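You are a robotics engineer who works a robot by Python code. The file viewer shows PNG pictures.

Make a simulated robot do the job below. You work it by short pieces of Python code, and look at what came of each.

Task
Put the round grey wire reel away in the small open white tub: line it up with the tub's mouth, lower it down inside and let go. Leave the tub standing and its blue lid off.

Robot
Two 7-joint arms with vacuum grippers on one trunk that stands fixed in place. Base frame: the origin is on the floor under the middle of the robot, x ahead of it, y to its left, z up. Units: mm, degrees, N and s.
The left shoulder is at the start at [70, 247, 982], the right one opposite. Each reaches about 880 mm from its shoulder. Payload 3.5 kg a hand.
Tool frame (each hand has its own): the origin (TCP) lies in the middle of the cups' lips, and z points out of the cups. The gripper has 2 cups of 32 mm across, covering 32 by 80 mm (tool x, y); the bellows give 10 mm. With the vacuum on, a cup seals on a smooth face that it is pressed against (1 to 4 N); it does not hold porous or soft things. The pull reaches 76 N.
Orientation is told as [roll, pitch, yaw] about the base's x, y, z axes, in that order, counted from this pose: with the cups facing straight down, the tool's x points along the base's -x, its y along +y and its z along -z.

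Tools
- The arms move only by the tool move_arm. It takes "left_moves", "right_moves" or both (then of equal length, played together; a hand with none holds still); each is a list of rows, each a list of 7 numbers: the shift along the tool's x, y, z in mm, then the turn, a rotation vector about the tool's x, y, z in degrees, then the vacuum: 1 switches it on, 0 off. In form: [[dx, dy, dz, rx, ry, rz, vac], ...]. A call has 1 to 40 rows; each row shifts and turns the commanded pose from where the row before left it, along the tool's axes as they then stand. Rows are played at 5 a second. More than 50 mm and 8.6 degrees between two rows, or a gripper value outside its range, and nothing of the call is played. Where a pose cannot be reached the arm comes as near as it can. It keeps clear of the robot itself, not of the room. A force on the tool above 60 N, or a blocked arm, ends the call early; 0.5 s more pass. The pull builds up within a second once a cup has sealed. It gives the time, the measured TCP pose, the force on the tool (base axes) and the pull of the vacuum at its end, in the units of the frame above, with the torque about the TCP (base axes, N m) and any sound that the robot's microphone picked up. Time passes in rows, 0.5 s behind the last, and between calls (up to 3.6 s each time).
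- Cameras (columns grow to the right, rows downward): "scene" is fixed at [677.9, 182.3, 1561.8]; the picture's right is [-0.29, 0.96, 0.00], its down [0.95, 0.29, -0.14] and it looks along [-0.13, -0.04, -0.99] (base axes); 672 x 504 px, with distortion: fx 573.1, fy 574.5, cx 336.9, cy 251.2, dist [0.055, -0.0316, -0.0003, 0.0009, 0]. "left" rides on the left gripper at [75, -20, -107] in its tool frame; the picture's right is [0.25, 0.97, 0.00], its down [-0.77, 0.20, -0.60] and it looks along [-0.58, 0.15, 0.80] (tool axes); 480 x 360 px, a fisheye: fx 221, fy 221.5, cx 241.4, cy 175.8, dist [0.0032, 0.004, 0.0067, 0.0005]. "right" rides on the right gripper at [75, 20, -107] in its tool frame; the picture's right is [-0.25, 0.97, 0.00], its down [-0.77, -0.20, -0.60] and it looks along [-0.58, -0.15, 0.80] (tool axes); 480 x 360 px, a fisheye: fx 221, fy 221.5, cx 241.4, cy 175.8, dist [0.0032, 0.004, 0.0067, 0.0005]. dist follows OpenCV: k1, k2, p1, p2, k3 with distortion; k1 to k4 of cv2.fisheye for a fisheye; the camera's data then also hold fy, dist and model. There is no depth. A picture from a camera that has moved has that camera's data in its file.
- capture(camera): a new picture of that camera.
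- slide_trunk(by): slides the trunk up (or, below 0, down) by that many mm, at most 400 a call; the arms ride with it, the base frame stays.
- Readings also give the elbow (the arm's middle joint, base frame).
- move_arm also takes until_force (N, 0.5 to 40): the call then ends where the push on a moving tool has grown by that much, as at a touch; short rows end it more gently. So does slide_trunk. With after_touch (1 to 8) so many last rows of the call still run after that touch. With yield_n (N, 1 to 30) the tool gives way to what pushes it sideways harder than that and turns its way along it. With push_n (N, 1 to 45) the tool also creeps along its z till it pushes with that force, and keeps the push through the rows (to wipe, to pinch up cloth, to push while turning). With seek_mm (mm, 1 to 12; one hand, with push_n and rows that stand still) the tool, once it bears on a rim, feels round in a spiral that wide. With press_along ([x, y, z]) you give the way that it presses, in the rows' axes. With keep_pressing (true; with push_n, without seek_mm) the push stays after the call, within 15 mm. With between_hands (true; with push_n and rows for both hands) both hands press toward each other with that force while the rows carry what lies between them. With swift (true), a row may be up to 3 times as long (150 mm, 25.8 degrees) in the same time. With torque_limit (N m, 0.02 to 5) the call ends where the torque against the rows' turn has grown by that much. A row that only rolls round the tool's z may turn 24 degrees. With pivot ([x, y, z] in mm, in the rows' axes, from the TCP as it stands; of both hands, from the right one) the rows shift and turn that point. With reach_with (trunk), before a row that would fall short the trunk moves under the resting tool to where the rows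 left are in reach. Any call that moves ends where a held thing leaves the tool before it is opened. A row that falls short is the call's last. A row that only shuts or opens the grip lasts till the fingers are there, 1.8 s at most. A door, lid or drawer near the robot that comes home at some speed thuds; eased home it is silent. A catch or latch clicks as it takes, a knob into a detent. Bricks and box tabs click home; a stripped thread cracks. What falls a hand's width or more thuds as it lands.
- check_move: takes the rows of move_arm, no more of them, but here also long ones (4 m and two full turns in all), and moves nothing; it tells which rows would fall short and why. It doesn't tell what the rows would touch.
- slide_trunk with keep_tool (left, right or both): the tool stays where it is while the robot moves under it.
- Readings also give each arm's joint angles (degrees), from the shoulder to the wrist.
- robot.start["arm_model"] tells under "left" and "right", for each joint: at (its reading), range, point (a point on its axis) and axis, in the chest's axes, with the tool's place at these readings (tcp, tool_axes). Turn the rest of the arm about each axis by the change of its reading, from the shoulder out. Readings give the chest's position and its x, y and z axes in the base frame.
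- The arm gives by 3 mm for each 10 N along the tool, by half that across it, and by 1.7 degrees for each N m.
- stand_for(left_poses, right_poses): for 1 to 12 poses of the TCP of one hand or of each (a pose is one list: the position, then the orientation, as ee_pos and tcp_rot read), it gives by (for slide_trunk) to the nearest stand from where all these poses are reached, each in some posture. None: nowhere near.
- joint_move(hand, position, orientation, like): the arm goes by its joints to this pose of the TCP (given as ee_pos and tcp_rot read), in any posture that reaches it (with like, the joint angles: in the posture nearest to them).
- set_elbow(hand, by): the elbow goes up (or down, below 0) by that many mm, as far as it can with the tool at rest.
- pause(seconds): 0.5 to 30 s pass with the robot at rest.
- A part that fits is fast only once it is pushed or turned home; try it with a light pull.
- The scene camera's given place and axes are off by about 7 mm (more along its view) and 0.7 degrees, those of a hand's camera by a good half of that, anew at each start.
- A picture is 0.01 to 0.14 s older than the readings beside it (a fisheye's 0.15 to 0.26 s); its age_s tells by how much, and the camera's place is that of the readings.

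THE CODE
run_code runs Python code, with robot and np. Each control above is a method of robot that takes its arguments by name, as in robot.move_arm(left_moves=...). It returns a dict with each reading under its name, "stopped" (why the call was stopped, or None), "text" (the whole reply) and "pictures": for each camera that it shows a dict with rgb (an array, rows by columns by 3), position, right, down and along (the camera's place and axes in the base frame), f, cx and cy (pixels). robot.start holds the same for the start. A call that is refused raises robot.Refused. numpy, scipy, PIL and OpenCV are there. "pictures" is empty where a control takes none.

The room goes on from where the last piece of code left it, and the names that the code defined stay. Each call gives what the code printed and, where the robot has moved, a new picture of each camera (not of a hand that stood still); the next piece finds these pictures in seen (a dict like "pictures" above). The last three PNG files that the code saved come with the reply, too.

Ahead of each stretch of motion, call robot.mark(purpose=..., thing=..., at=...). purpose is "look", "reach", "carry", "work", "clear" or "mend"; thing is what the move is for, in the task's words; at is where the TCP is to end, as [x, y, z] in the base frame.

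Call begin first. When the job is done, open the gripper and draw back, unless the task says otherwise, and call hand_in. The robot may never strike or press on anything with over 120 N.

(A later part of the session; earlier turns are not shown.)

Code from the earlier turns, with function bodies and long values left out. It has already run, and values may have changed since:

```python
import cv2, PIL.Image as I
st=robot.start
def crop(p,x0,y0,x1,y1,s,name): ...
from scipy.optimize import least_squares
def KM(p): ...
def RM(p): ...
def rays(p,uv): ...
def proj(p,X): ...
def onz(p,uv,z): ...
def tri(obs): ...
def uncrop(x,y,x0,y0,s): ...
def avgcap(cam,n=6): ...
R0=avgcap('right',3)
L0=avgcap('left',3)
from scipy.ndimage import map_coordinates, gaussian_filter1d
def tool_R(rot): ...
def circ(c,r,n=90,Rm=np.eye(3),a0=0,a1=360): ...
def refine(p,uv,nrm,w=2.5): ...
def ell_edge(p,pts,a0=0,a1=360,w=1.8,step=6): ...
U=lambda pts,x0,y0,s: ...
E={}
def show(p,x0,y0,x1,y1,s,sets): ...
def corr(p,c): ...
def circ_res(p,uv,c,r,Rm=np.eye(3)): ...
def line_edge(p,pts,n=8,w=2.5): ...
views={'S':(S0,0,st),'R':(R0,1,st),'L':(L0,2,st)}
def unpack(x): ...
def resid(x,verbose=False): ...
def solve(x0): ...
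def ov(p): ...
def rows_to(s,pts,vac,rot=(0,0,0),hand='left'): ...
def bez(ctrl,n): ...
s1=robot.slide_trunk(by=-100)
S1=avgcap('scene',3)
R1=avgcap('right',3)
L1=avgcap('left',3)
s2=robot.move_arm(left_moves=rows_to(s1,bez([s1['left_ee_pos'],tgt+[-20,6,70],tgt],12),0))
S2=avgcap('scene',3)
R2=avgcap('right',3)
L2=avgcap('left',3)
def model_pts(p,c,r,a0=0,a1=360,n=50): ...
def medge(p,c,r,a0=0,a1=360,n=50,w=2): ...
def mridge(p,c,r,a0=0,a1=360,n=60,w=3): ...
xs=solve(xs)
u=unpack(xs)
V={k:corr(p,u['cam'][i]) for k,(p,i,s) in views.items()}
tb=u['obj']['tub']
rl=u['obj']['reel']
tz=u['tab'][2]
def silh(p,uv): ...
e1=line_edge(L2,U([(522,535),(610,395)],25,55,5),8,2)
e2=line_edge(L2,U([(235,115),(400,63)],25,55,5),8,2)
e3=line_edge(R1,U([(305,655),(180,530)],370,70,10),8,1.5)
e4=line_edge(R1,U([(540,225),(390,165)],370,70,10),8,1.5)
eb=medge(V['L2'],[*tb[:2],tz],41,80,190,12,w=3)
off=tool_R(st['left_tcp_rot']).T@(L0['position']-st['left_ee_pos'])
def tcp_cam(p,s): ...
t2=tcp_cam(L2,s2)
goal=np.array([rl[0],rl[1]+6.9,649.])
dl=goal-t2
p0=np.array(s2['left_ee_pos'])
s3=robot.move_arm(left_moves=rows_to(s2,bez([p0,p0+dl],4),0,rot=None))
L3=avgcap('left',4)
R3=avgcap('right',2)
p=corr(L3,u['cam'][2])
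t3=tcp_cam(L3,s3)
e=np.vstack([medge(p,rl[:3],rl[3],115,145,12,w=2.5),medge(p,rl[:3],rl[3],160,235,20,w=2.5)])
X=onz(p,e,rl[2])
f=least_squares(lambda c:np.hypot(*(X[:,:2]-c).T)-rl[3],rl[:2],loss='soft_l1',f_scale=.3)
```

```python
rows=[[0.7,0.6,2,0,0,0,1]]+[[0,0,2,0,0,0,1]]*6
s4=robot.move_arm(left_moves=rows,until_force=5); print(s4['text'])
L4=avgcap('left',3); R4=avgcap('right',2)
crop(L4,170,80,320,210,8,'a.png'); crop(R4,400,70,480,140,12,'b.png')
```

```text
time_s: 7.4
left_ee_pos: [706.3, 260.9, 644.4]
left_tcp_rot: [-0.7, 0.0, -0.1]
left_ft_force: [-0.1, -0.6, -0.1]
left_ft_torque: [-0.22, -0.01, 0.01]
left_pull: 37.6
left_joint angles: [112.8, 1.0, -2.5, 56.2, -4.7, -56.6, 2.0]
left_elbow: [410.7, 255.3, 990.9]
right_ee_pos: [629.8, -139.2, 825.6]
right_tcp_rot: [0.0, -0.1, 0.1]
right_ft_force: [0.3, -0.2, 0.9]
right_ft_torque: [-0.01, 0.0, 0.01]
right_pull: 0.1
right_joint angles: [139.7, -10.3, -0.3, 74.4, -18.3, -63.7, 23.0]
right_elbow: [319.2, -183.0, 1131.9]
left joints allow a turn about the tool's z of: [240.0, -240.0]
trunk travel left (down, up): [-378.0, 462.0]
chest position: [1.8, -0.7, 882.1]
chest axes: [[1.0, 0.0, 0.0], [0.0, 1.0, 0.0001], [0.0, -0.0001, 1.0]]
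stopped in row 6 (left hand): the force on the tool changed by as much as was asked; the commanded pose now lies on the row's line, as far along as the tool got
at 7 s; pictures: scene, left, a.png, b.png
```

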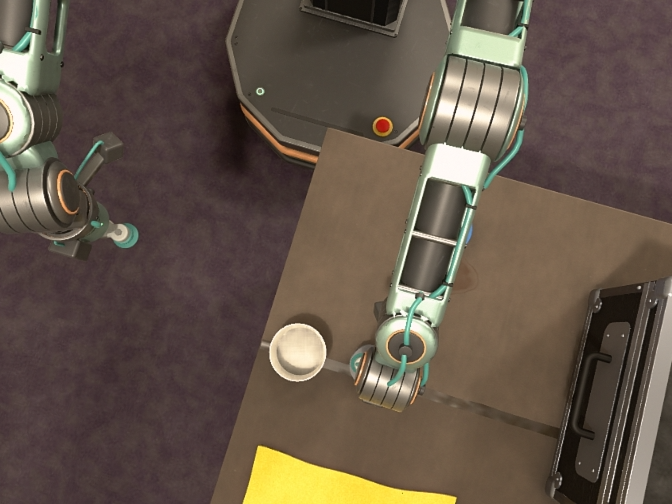

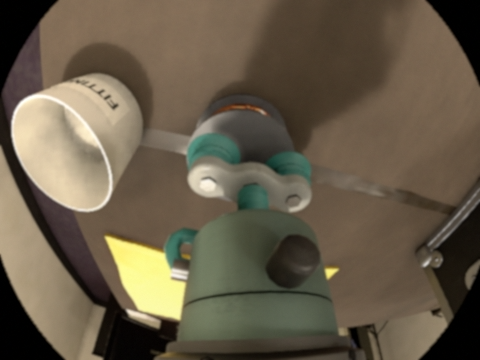

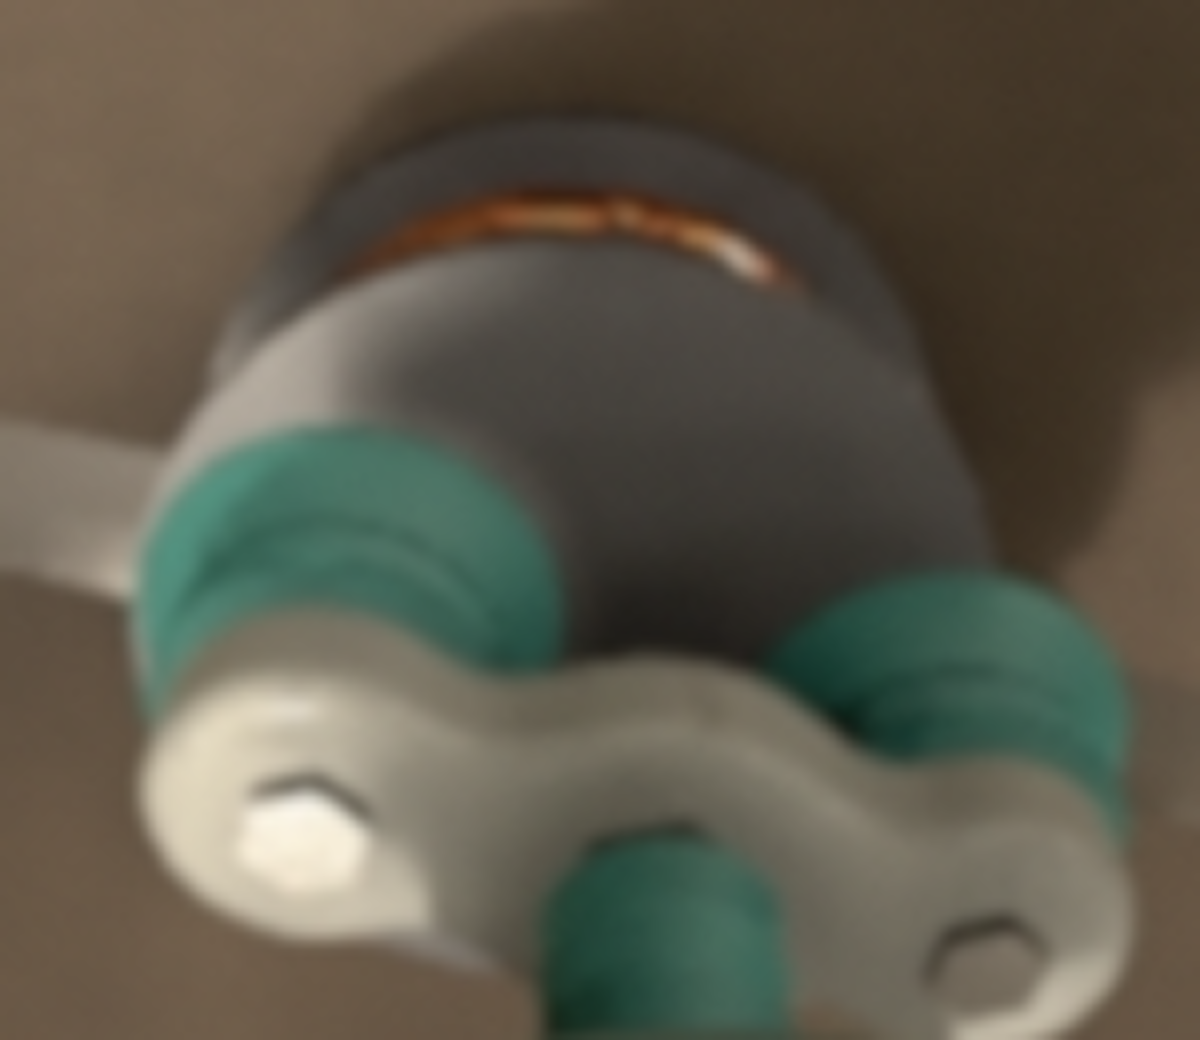

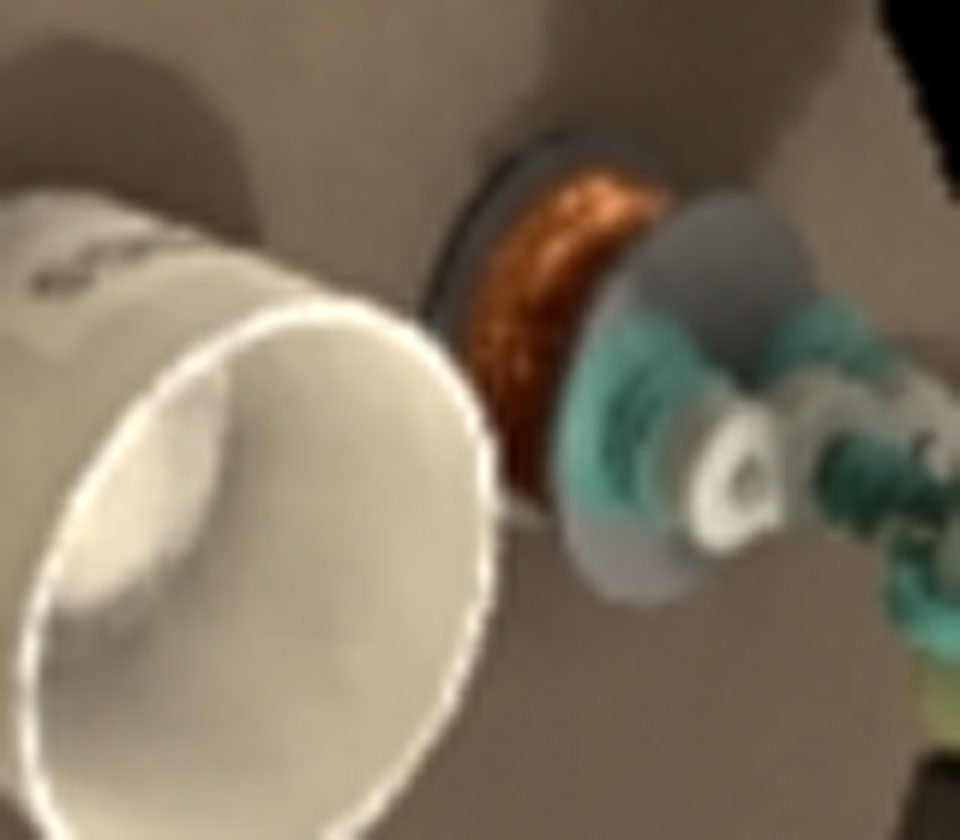

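```python
robot.mark(purpose='carry',thing='round grey wire reel',at=[717.8,138,646])
s=dict(s4); s['left_tcp_rot']=[0,0,-0.1]; p0=np.array([706.3,261.8,644.4]); s['left_ee_pos']=p0
tg=np.array([717.8,138.2,720.])
pts=bez([p0,p0+[0,0,125],tg+[0,15,45],tg],14); print(pts)
s5=robot.move_arm(left_moves=rows_to(s,pts,1,rot=None)); print(s5['text'])
L5=avgcap('left',4); R5=avgcap('right',4); S5=avgcap('scene',2)
crop(L5,170,70,320,210,8,'a.png'); crop(R5,375,75,480,185,10,'b.png')
```

```text
[[706.3  261.78 647.38]
 [706.33 261.49 655.72]
 [706.46 260.31 668.47]
 [706.77 257.31 684.56]
 [707.4  251.27 702.61]
 [708.48 240.91 720.63]
 [710.04 225.61 735.89]
 [711.97 206.4  745.71]
 [713.96 185.97 748.86]
 [715.7  167.28 745.96]
 [716.94 152.67 738.78]
 [717.59 143.48 729.96]
 [717.78 139.27 722.78]
 [717.8  138.2  720.  ]]
time_s: 10.4
left_ee_pos: [718.9, 138.0, 719.6]
left_tcp_rot: [0.0, -0.1, 0.0]
left_ft_force: [-0.3, -0.5, -1.7]
left_ft_torque: [-0.27, -0.02, -0.01]
left_pull: 37.6
left_joint angles: [115.5, -8.6, 4.0, 47.2, -0.3, -67.9, 9.8]
left_elbow: [401.1, 191.1, 1007.0]
right_ee_pos: [630.1, -139.1, 825.4]
right_tcp_rot: [0.0, -0.1, 0.1]
right_ft_force: [-0.7, -0.1, -0.6]
right_ft_torque: [-0.02, -0.01, -0.01]
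right_pull: 0.1
right_joint angles: [139.7, -10.3, -0.3, 74.4, -18.3, -63.7, 23.0]
right_elbow: [319.2, -183.0, 1131.9]
left joints allow a turn about the tool's z of: [230.0, -210.0]
trunk travel left (down, up): [-378.0, 462.0]
chest position: [2.1, -0.6, 882.1]
chest axes: [[1.0, 0.0, -0.0004], [0.0, 1.0, 0.0], [0.0004, 0.0, 1.0]]
at 10 s; pictures: scene, left, a.png, b.png
```

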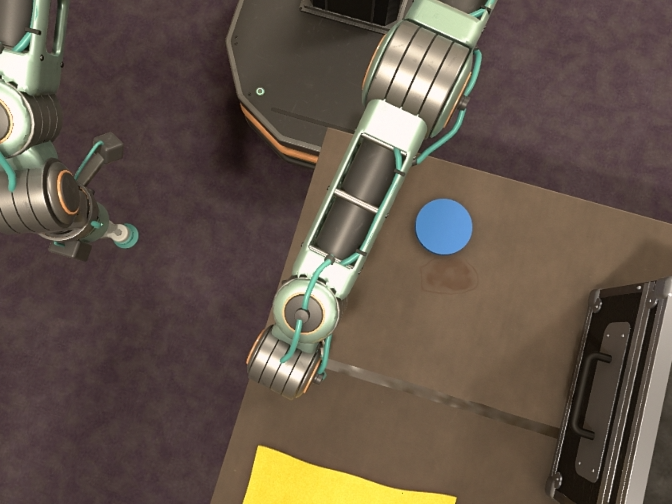

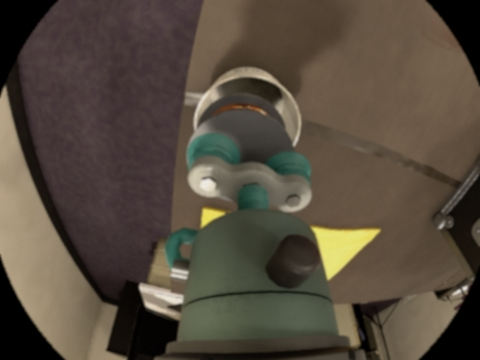

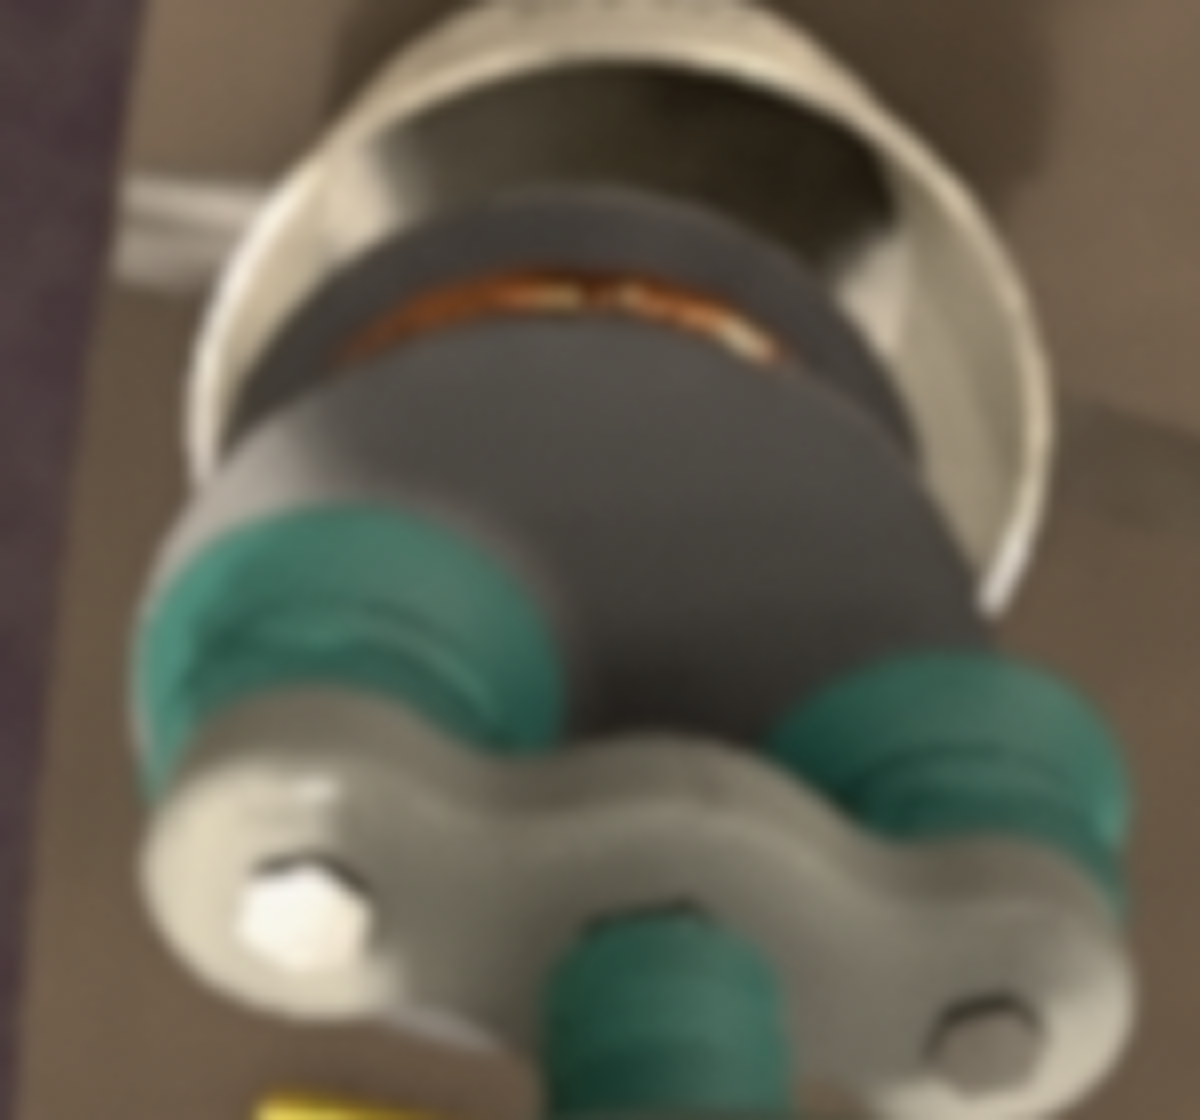

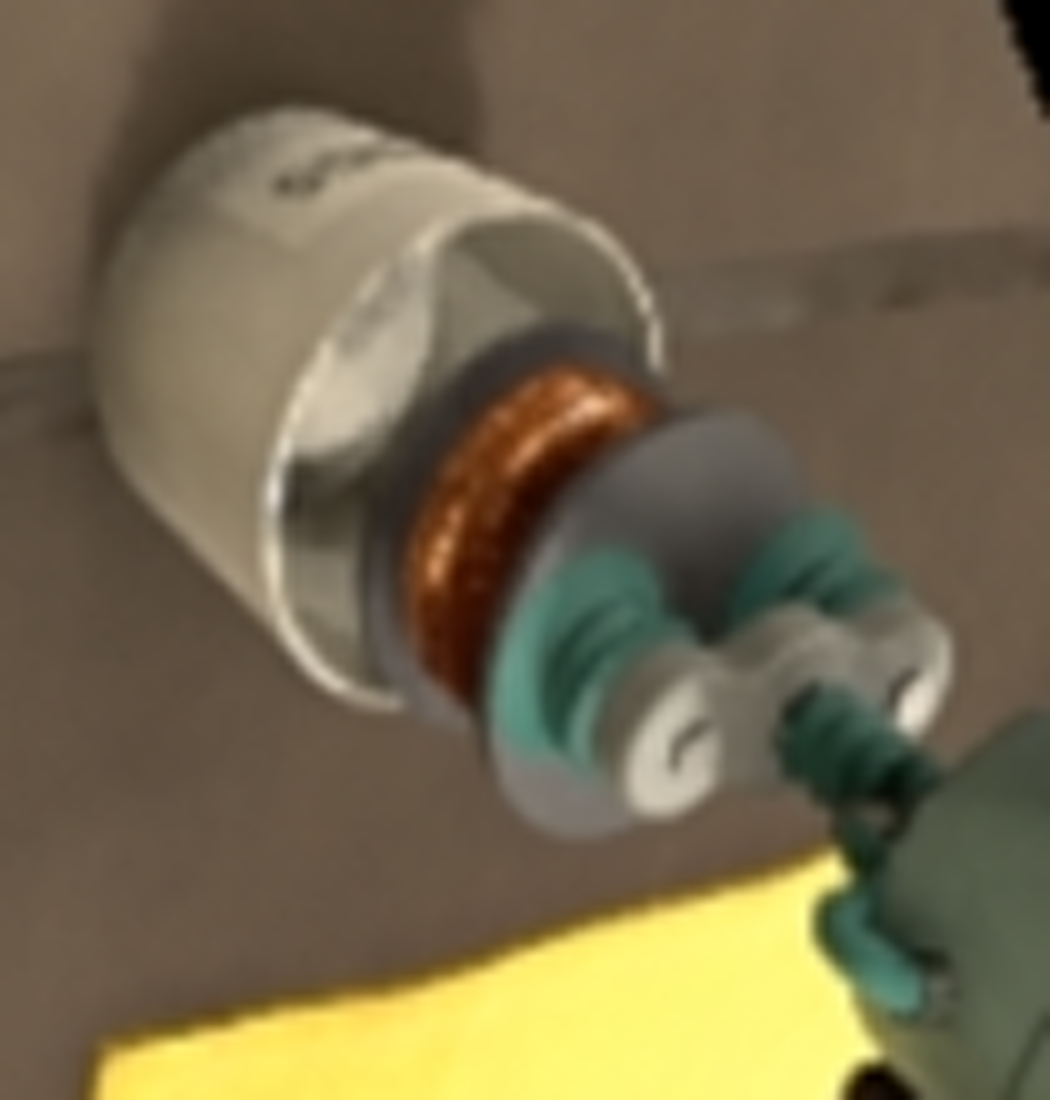

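```python
def fitc(p,e,z,r,c0):
    X=onz(p,e,z); f=least_squares(lambda c:np.hypot(*(X[:,:2]-c).T)-r,c0[:2],loss='soft_l1',f_scale=.3); return f.x,f.fun.std()
def fitcr(p,e,z,r,c0):
    X=onz(p,e,z); f=least_squares(lambda c:np.hypot(*(X[:,:2]-c[:2]).T)-c[2],[*c0[:2],r],loss='soft_l1',f_scale=.3); return f.x,f.fun.std()
p=corr(L5,u['cam'][2]); t5=tcp_cam(L5,s5); print('tcp',t5)
er=np.vstack([mridge(p,tb[:3],43,66,140,20,w=2),mridge(p,tb[:3],43,225,268,14,w=2)])
ein=medge(p,tb[:3],42.2,155,210,14)
print('rim',fitc(p,er,tb[2],43.08,tb),fitcr(p,er,tb[2],43.08,tb))
c=fitc(p,er,tb[2],43.08,tb)[0]; print('inner r',np.hypot(*(onz(p,ein,tb[2])[:,:2]-c).T).mean())
cb=t5+[0,-7,-36]; eb=medge(p,cb,33.7,112,255,36,w=3); print('bottom',fitc(p,eb,cb[2],33.7,cb),fitcr(p,eb,cb[2],33.7,cb))
ct=t5+[0,-7,0]; et=np.vstack([medge(p,ct,33.7,122,140,8,w=2.5),medge(p,ct,33.7,165,228,14,w=2.5),medge(p,ct,33.7,245,290,14,w=2.5)]); print('top',fitc(p,et,ct[2],33.7,ct),fitcr(p,et,ct[2],33.7,ct))
I.fromarray(show(p,170,70,320,210,8,[er,eb,et,ein,proj(p,circ([*fitc(p,et,ct[2],33.7,ct)[0],ct[2]],33.7))])).save('a.png')
q=corr(R5,u['cam'][1])
I.fromarray(show(q,375,75,480,185,10,[proj(q,circ(tb[:3],43.08,45)),proj(q,circ(cb,33.7,45)),proj(q,circ(ct,33.7,45)),proj(q,circ(t5+[0,24,0],16,30))])).save('b.png')
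```

```text
tcp [718.75 137.73 719.73]
rim (array([716.79, 135.76]), np.float64(9.297609996084201)) (array([717.48, 135.68,  43.44]), np.float64(9.247366685741667))
inner r 41.558006931715774
bottom (array([718.41, 131.04]), np.float64(0.4072928892008686)) (array([718.29, 131.03,  33.61]), np.float64(0.4098567505437159))
top (array([717.59, 130.32]), np.float64(0.22546873002211723)) (array([717.78, 130.42,  33.86]), np.float64(0.21487119539998906))
at 10 s; pictures: a.png, b.png
```

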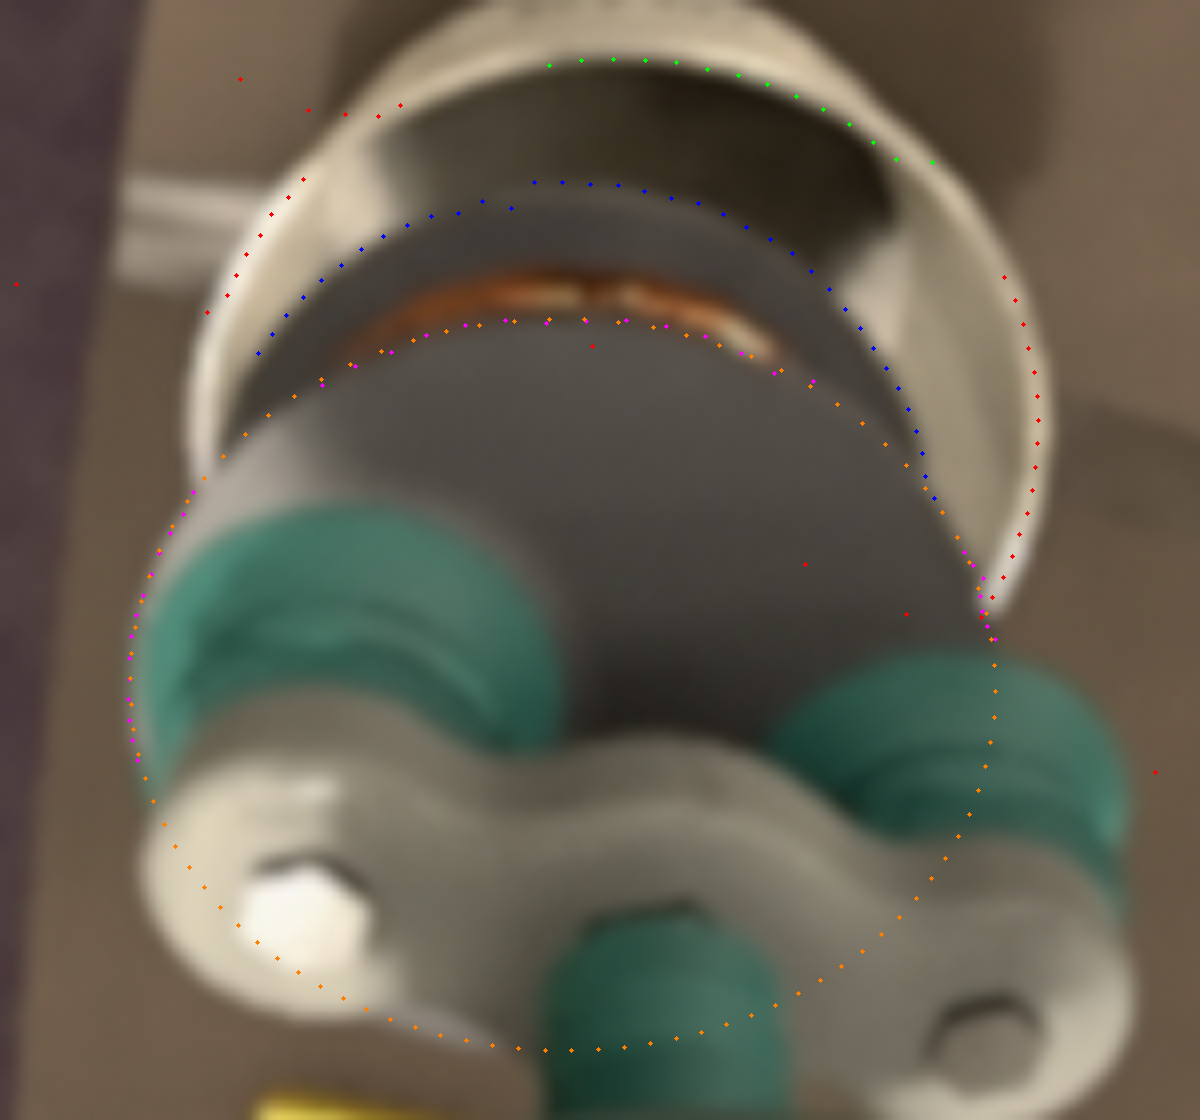

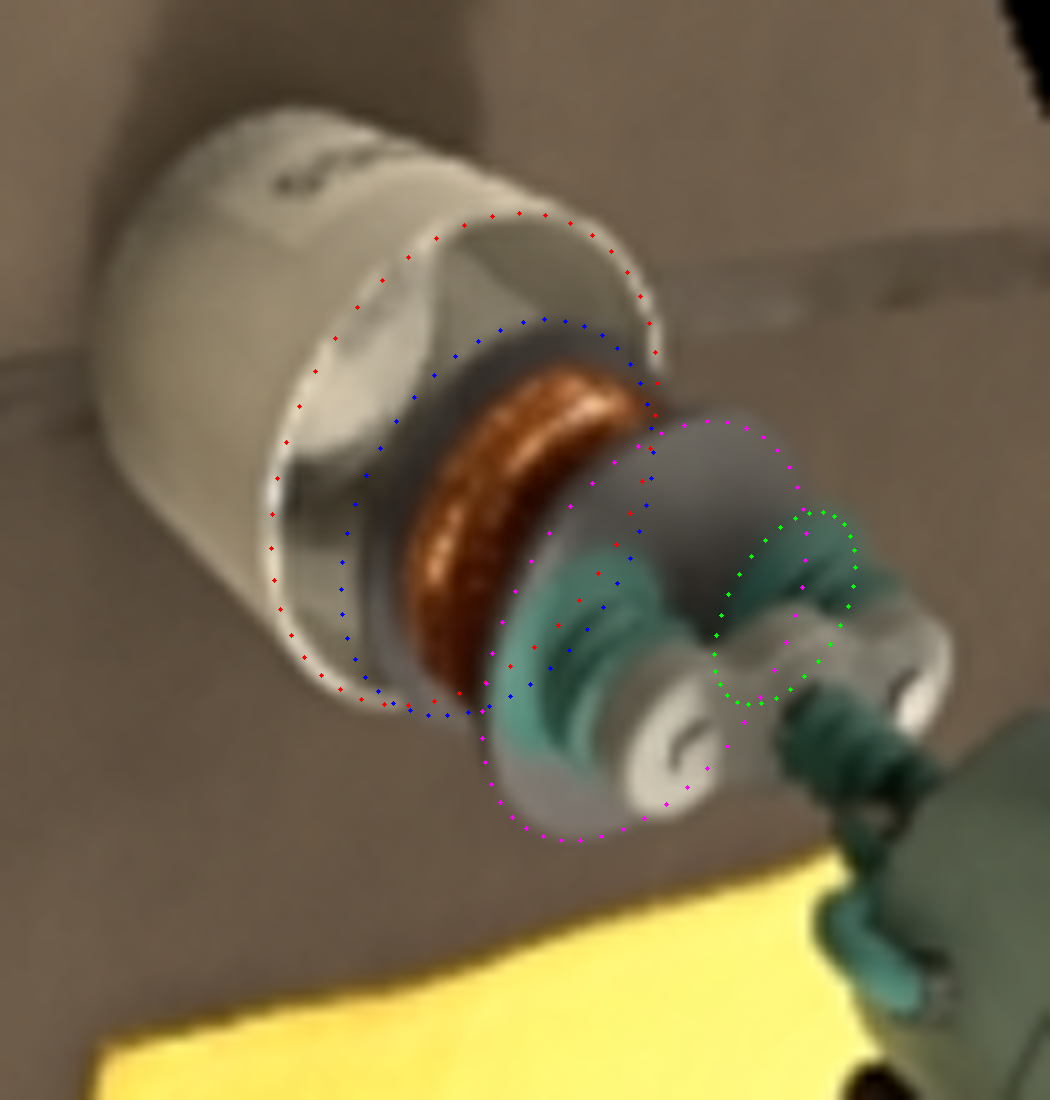

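```python
def mridge2(p,c,r,a0,a1,n,w=2.5):
    uv,nn=model_pts(p,c,r,a0,a1,n); im=p['f32'][:,:,2]; t=np.arange(-w-4,w+4.01,.1); out=[]
    for q,m in zip(uv,nn):
        xy=q+t[:,None]*m; pr=(map_coordinates(im,[xy[:,1],xy[:,0]],order=3)/255).clip(0)**2.2
        g=-gaussian_filter1d(pr,6,order=2); g[np.abs(t)>w]=-9; out.append(xy[g.argmax()])
    return np.array(out)
p=corr(L5,u['cam'][2])
er=np.vstack([mridge2(p,tb[:3],43,78,138,20),mridge2(p,tb[:3],43,243,272,20)])
print('rim',fitc(p,er,tb[2],43.08,tb),fitcr(p,er,tb[2],43.08,tb))
I.fromarray(show(p,170,70,320,210,8,[er,proj(p,circ(tb[:3],43.08,45))])).save('a.png')
for P_,nm in ((L2,'L2'),(L3,'L3'),(L4,'L4')):
    pp=corr(P_,u['cam'][2]); e=mridge2(pp,tb[:3],43,0,360,60,3)
    f=least_squares(lambda c:circ_res(pp,e,c[:3],43.08),tb[:3],loss='soft_l1',f_scale=.3); print(nm,f.x,f.fun.std(),fitcr(pp,e,tb[2],43,tb))
```

```text
rim (array([717.1 , 135.85]), np.float64(0.61501221076901)) (array([717.65, 135.87,  43.32]), np.float64(0.5648441001028887))
L2 [717.91 137.39 667.77] 0.10339055311079301 (array([717.8 , 137.57,  43.01]), np.float64(0.10196143773345911))
L3 [716.12 137.12 667.68] 0.120088870650773 (array([715.85, 137.43,  42.95]), np.float64(0.10993746663134116))
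L4 [717.03 137.6  670.42] 0.11469697453240547 (array([719.44, 134.8 ,  44.28]), np.float64(0.11130295180586065))
at 10 s; pictures: a.png
```

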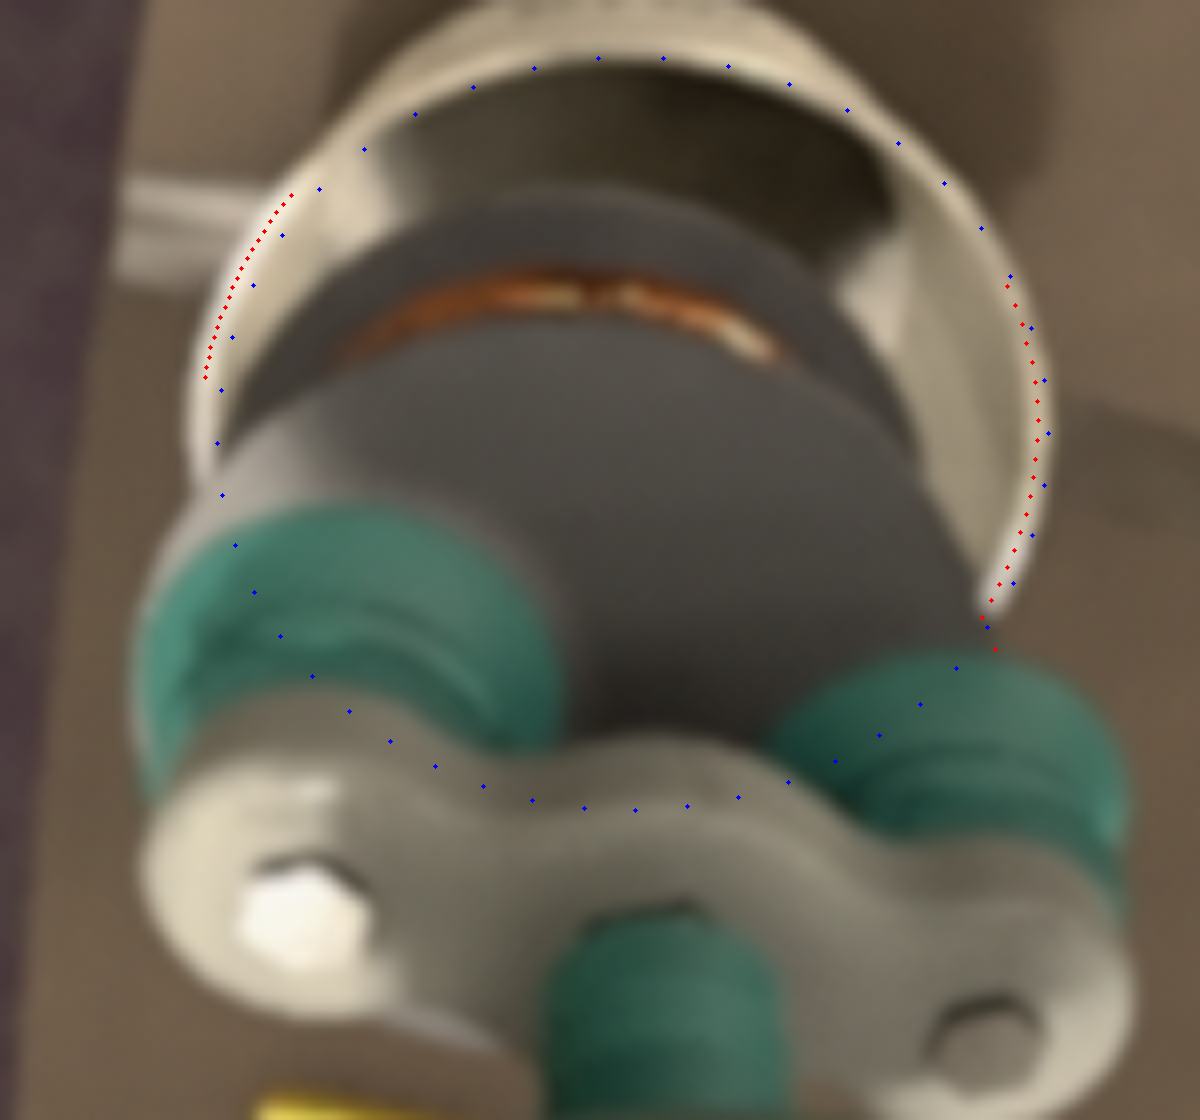

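```python
p0=np.array(s5['left_ee_pos']); tg=p0+[-1.0,-1.2,-47]
pts=[p0+(tg-p0)*k/6 for k in range(1,7)]
s6=robot.move_arm(left_moves=rows_to(s5,pts,1,rot=(3.3,0,0)),until_force=4); print(s6['text'])
L6=avgcap('left',4); R6=avgcap('right',3)
p=corr(L6,u['cam'][2]); t6=tcp_cam(L6,s6); print('tcp',t6)
er=np.vstack([mridge2(p,tb[:3],43,125,165,15,3.5),mridge2(p,tb[:3],43,215,290,25,3.5)])
print('rim',fitc(p,er,tb[2],43.08,tb),fitcr(p,er,tb[2],43.08,tb))
I.fromarray(show(p,170,80,325,220,8,[er])).save('a.png'); crop(R6,375,75,480,185,10,'b.png')
```

```text
time_s: 11.9
left_ee_pos: [717.2, 136.7, 706.4]
left_tcp_rot: [0.8, 0.1, -0.1]
left_ft_force: [-0.5, 0.6, -1.8]
left_ft_torque: [-0.29, 0.02, 0.02]
left_pull: 37.8
left_joint angles: [114.6, -9.2, 3.4, 47.7, 0.0, -66.7, 9.8]
left_elbow: [402.7, 187.9, 1000.6]
right_ee_pos: [629.8, -139.1, 825.6]
right_tcp_rot: [0.0, -0.1, 0.1]
right_ft_force: [0.3, -0.7, 0.2]
right_ft_torque: [0.0, -0.01, -0.03]
right_pull: 0.1
right_joint angles: [139.7, -10.3, -0.2, 74.4, -18.3, -63.7, 23.0]
right_elbow: [319.2, -183.0, 1131.9]
left joints allow a turn about the tool's z of: [230.0, -210.0]
trunk travel left (down, up): [-378.0, 462.0]
chest position: [1.8, -0.6, 882.1]
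chest axes: [[1.0, 0.0, 0.0], [0.0, 1.0, 0.0], [0.0, 0.0, 1.0]]
stopped in row 3 (left hand): the force on the tool changed by as much as was asked; the commanded pose now lies on the row's line, as far along as the tool got
tcp [716.81 138.7  705.16]
rim (array([716.52, 138.36]), np.float64(0.48413906649669064)) (array([717.73, 138.79,  43.95]), np.float64(0.2972453820665678))
at 12 s; pictures: scene, left, a.png, b.png
```

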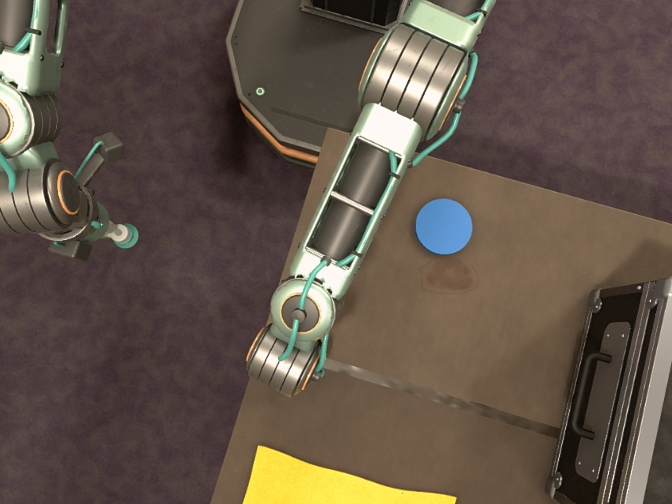

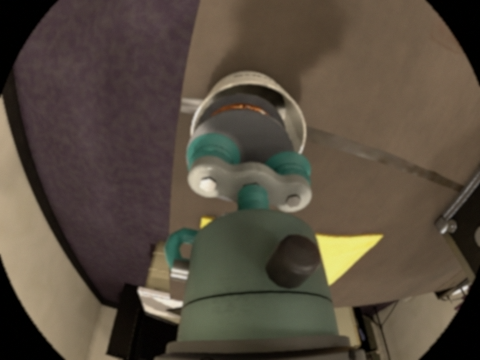

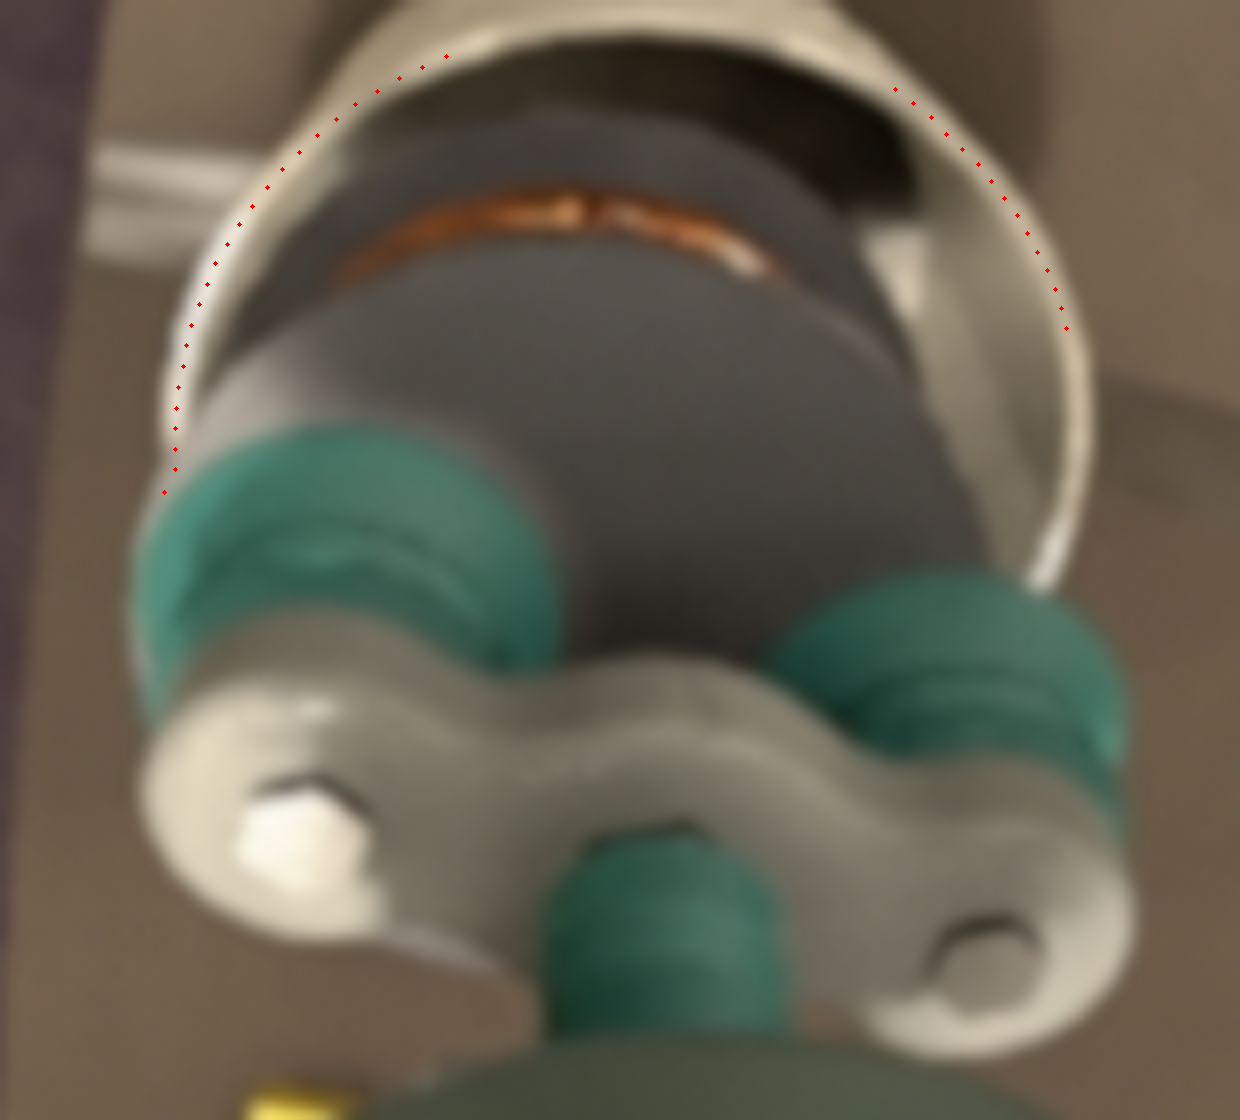

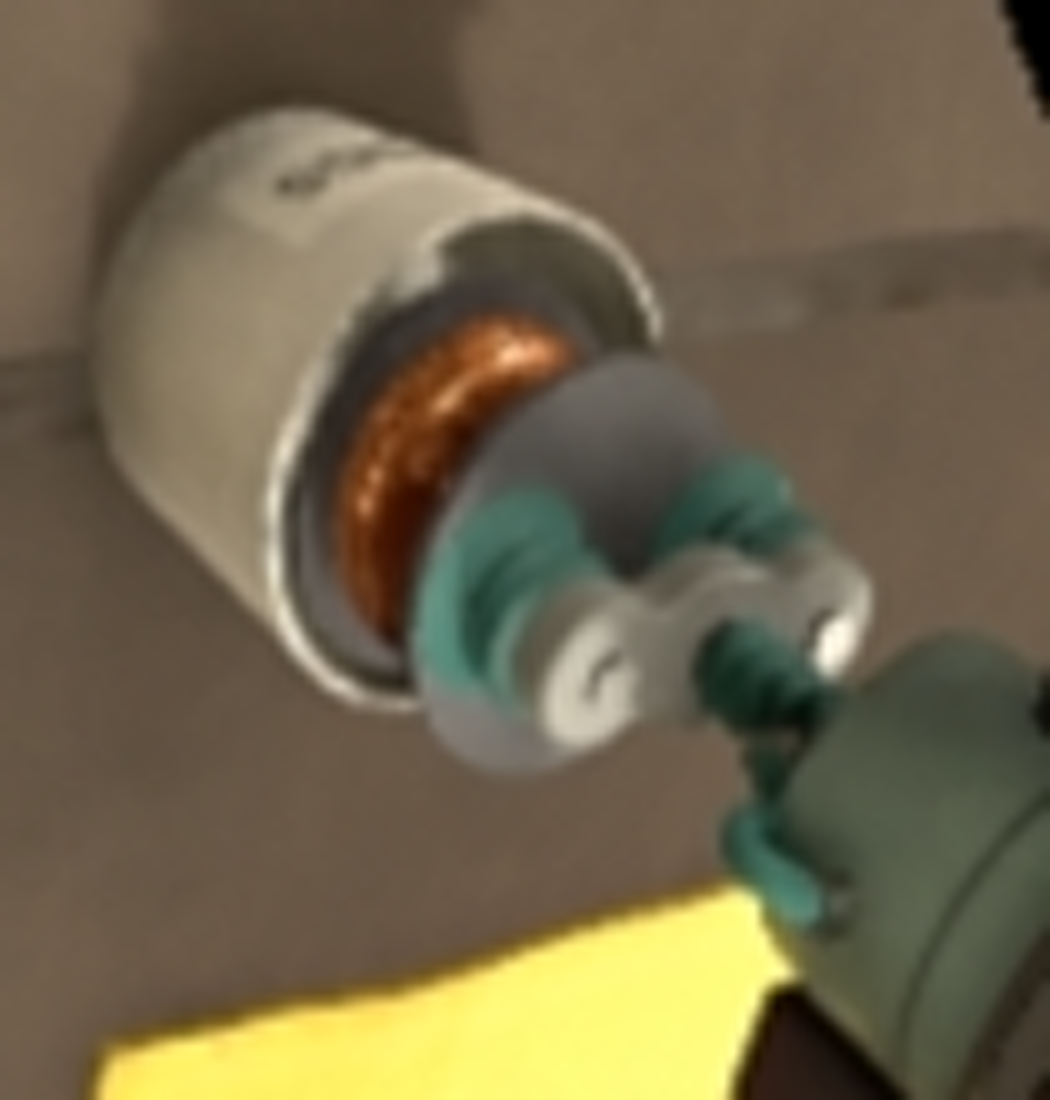

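```python
def shift(a,b,box):
    x0,y0,x1,y1=box; A=a['f32'].mean(2); B=b['f32'].mean(2); yy,xx=np.mgrid[y0:y1,x0:x1]
    f=least_squares(lambda z:(map_coordinates(B,[yy+z[1],xx+z[0]],order=3)*z[2]+z[3]-A[y0:y1,x0:x1]).ravel(),[0.01,0.01,1,0.1],diff_step=1e-1,loss='soft_l1',f_scale=3); return f.x[:2]
for P_ in (R1,R5,R6):
    e3=line_edge(P_,U([(305,655),(180,530)],370,70,10),12,1.5); e4=line_edge(P_,U([(540,225),(390,165)],370,70,10),12,1.5)
    et_=line_edge(P_,[(369,130),(366,170)],12,2)
    print(e3.mean(0),e4.mean(0),et_.mean(0))
print('reel in hand',shift(L5,L6,(215,100,270,118)))
p=corr(L6,u['cam'][2]); Rm=tool_R(s6['left_tcp_rot'])
er=np.vstack([mridge2(p,tb[:3],43,88,150,25,3),mridge2(p,tb[:3],43,225,280,25,3)])
f=least_squares(lambda c:circ_res(p,er,c[:3],43.08),tb[:3],loss='soft_l1',f_scale=.3); print('rim - tcp',f.x-t6,f.fun.std())
crop(L6,182,90,232,150,18,'a.png'); crop(R6,395,95,435,152,18,'b.png')
```

```text
[394.06 129.59] [416.72  89.18] [368.38 148.39]
[394.02 129.62] [416.68  89.28] [368.57 148.4 ]
[394.05 129.59] [416.7   89.25] [368.79 148.42]
reel in hand [-0.31 -0.11]
rim - tcp [ -0.53  -0.4  -34.4 ] 0.07589584042534173
at 12 s; pictures: a.png, b.png
```

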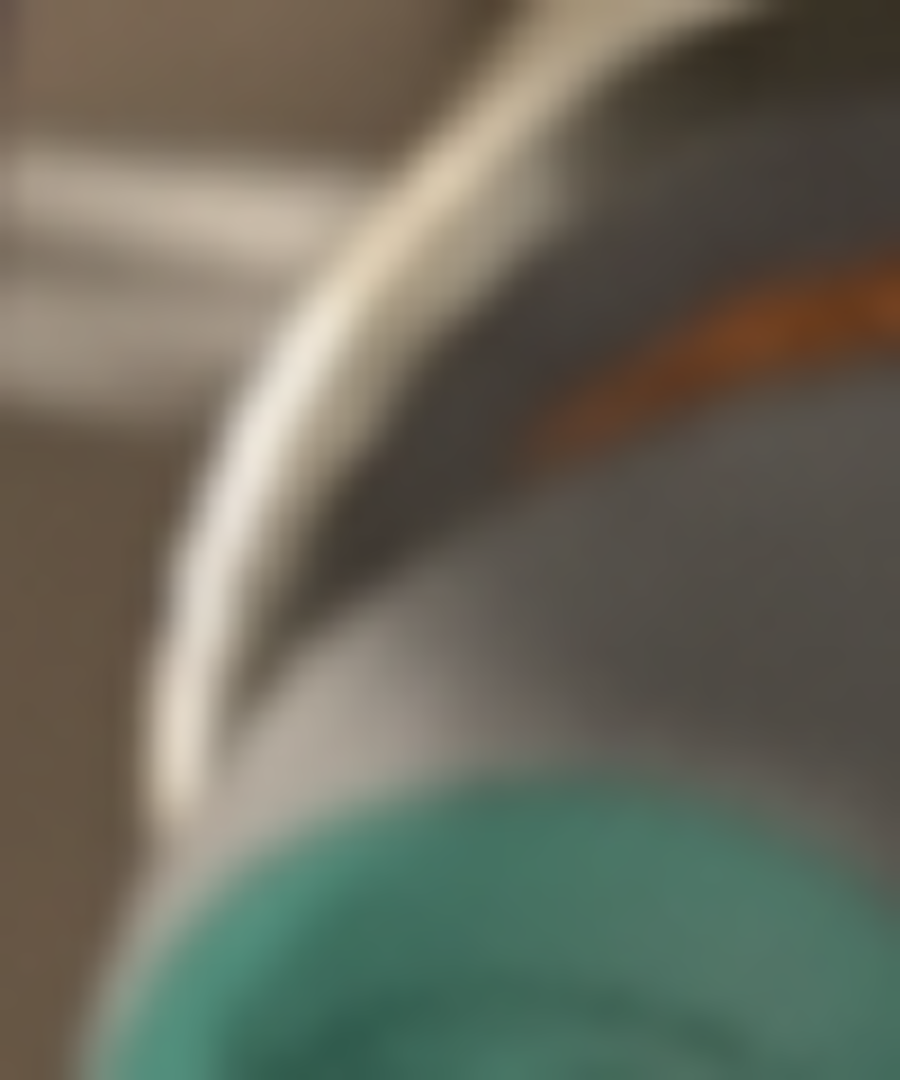

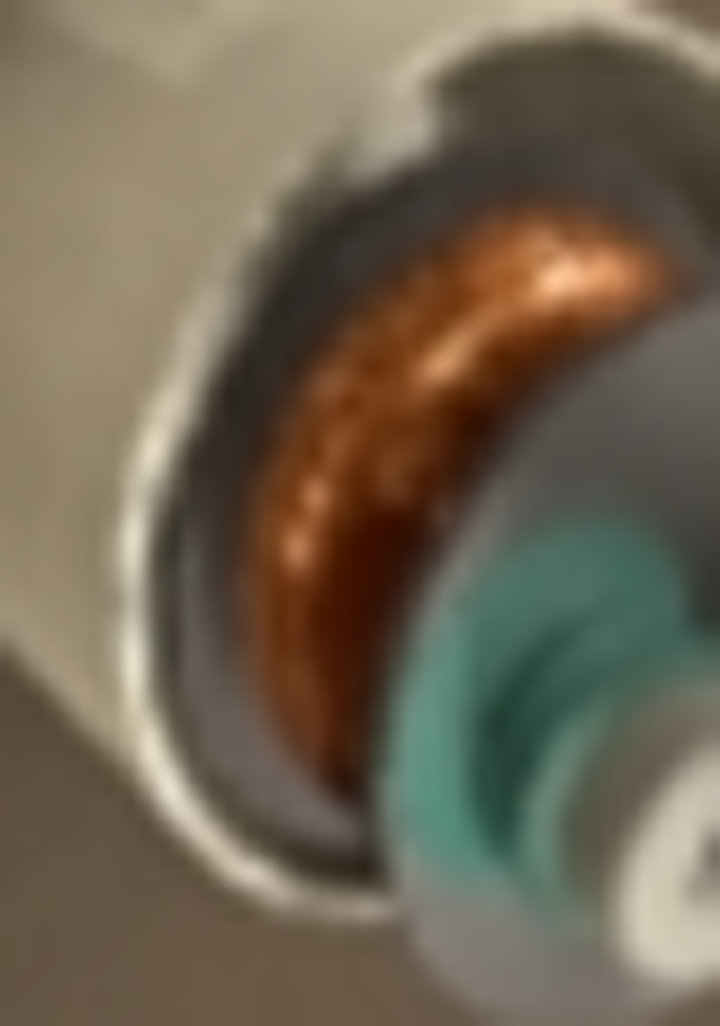

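```python
p0=np.array(s6['left_ee_pos'])
offs=[[0,2,0],[0,2,-2],[0,1.8,-5],[0,1.4,-9],[0,1.0,-14],[0,0.6,-19],[0,0.2,-24],[0,0,-28]]
s7=robot.move_arm(left_moves=rows_to(s6,[p0+o for o in offs],1,rot=(3.3,0,0)),until_force=5); print(s7['text'])
L7=avgcap('left',4); R7=avgcap('right',3)
def rimfit(Lx,s,arcs):
    p=corr(Lx,u['cam'][2]); t=tcp_cam(Lx,s); c=np.array([t[0]-.5,t[1]-.4,670.])
    for it in range(2):
        er=np.vstack([mridge2(p,c,43,a,b,20,3-it) for a,b in arcs])
        f=least_squares(lambda c:circ_res(p,er,c[:3],43.08),c,loss='soft_l1',f_scale=.2); c=f.x
    print('tcp',t,'rim',c,'rim - tcp',c-t,f.fun.std()); return p,er
p,er=rimfit(L7,s7,[(115,165),(205,290)])
I.fromarray(show(p,170,80,325,220,8,[er])).save('a.png'); crop(R7,375,75,480,185,10,'b.png')
def tubpos(P_):
    print(line_edge(P_,U([(305,655),(180,530)],370,70,10),12,2).mean(0),line_edge(P_,U([(540,225),(390,165)],370,70,10),12,2).mean(0))
tubpos(R7)
```

```text
time_s: 14.0
left_ee_pos: [718.3, 138.2, 676.9]
left_tcp_rot: [3.3, 0.1, 0.2]
left_ft_force: [-0.7, 0.6, -0.9]
left_ft_torque: [-0.28, 0.0, -0.05]
left_pull: 37.8
left_joint angles: [111.6, -10.9, 1.3, 46.7, 1.0, -65.1, 9.8]
left_elbow: [406.7, 176.1, 983.9]
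right_ee_pos: [629.9, -139.1, 825.5]
right_tcp_rot: [0.0, -0.1, 0.1]
right_ft_force: [-0.4, 0.3, 0.6]
right_ft_torque: [-0.02, 0.0, -0.03]
right_pull: 0.1
right_joint angles: [139.7, -10.3, -0.3, 74.4, -18.3, -63.7, 23.0]
right_elbow: [319.2, -183.0, 1131.9]
left joints allow a turn about the tool's z of: [230.0, -210.0]
trunk travel left (down, up): [-378.0, 462.0]
chest position: [1.9, -0.7, 882.1]
chest axes: [[1.0, 0.0, -0.0001], [0.0, 1.0, 0.0001], [0.0001, -0.0001, 1.0]]
tcp [718.59 138.46 676.7 ] rim [717.46 136.88 670.44] rim - tcp [-1.13 -1.58 -6.26] 0.07658408455947449
[394.01 129.63] [416.68  89.28]
at 14 s; pictures: scene, left, a.png, b.png
```

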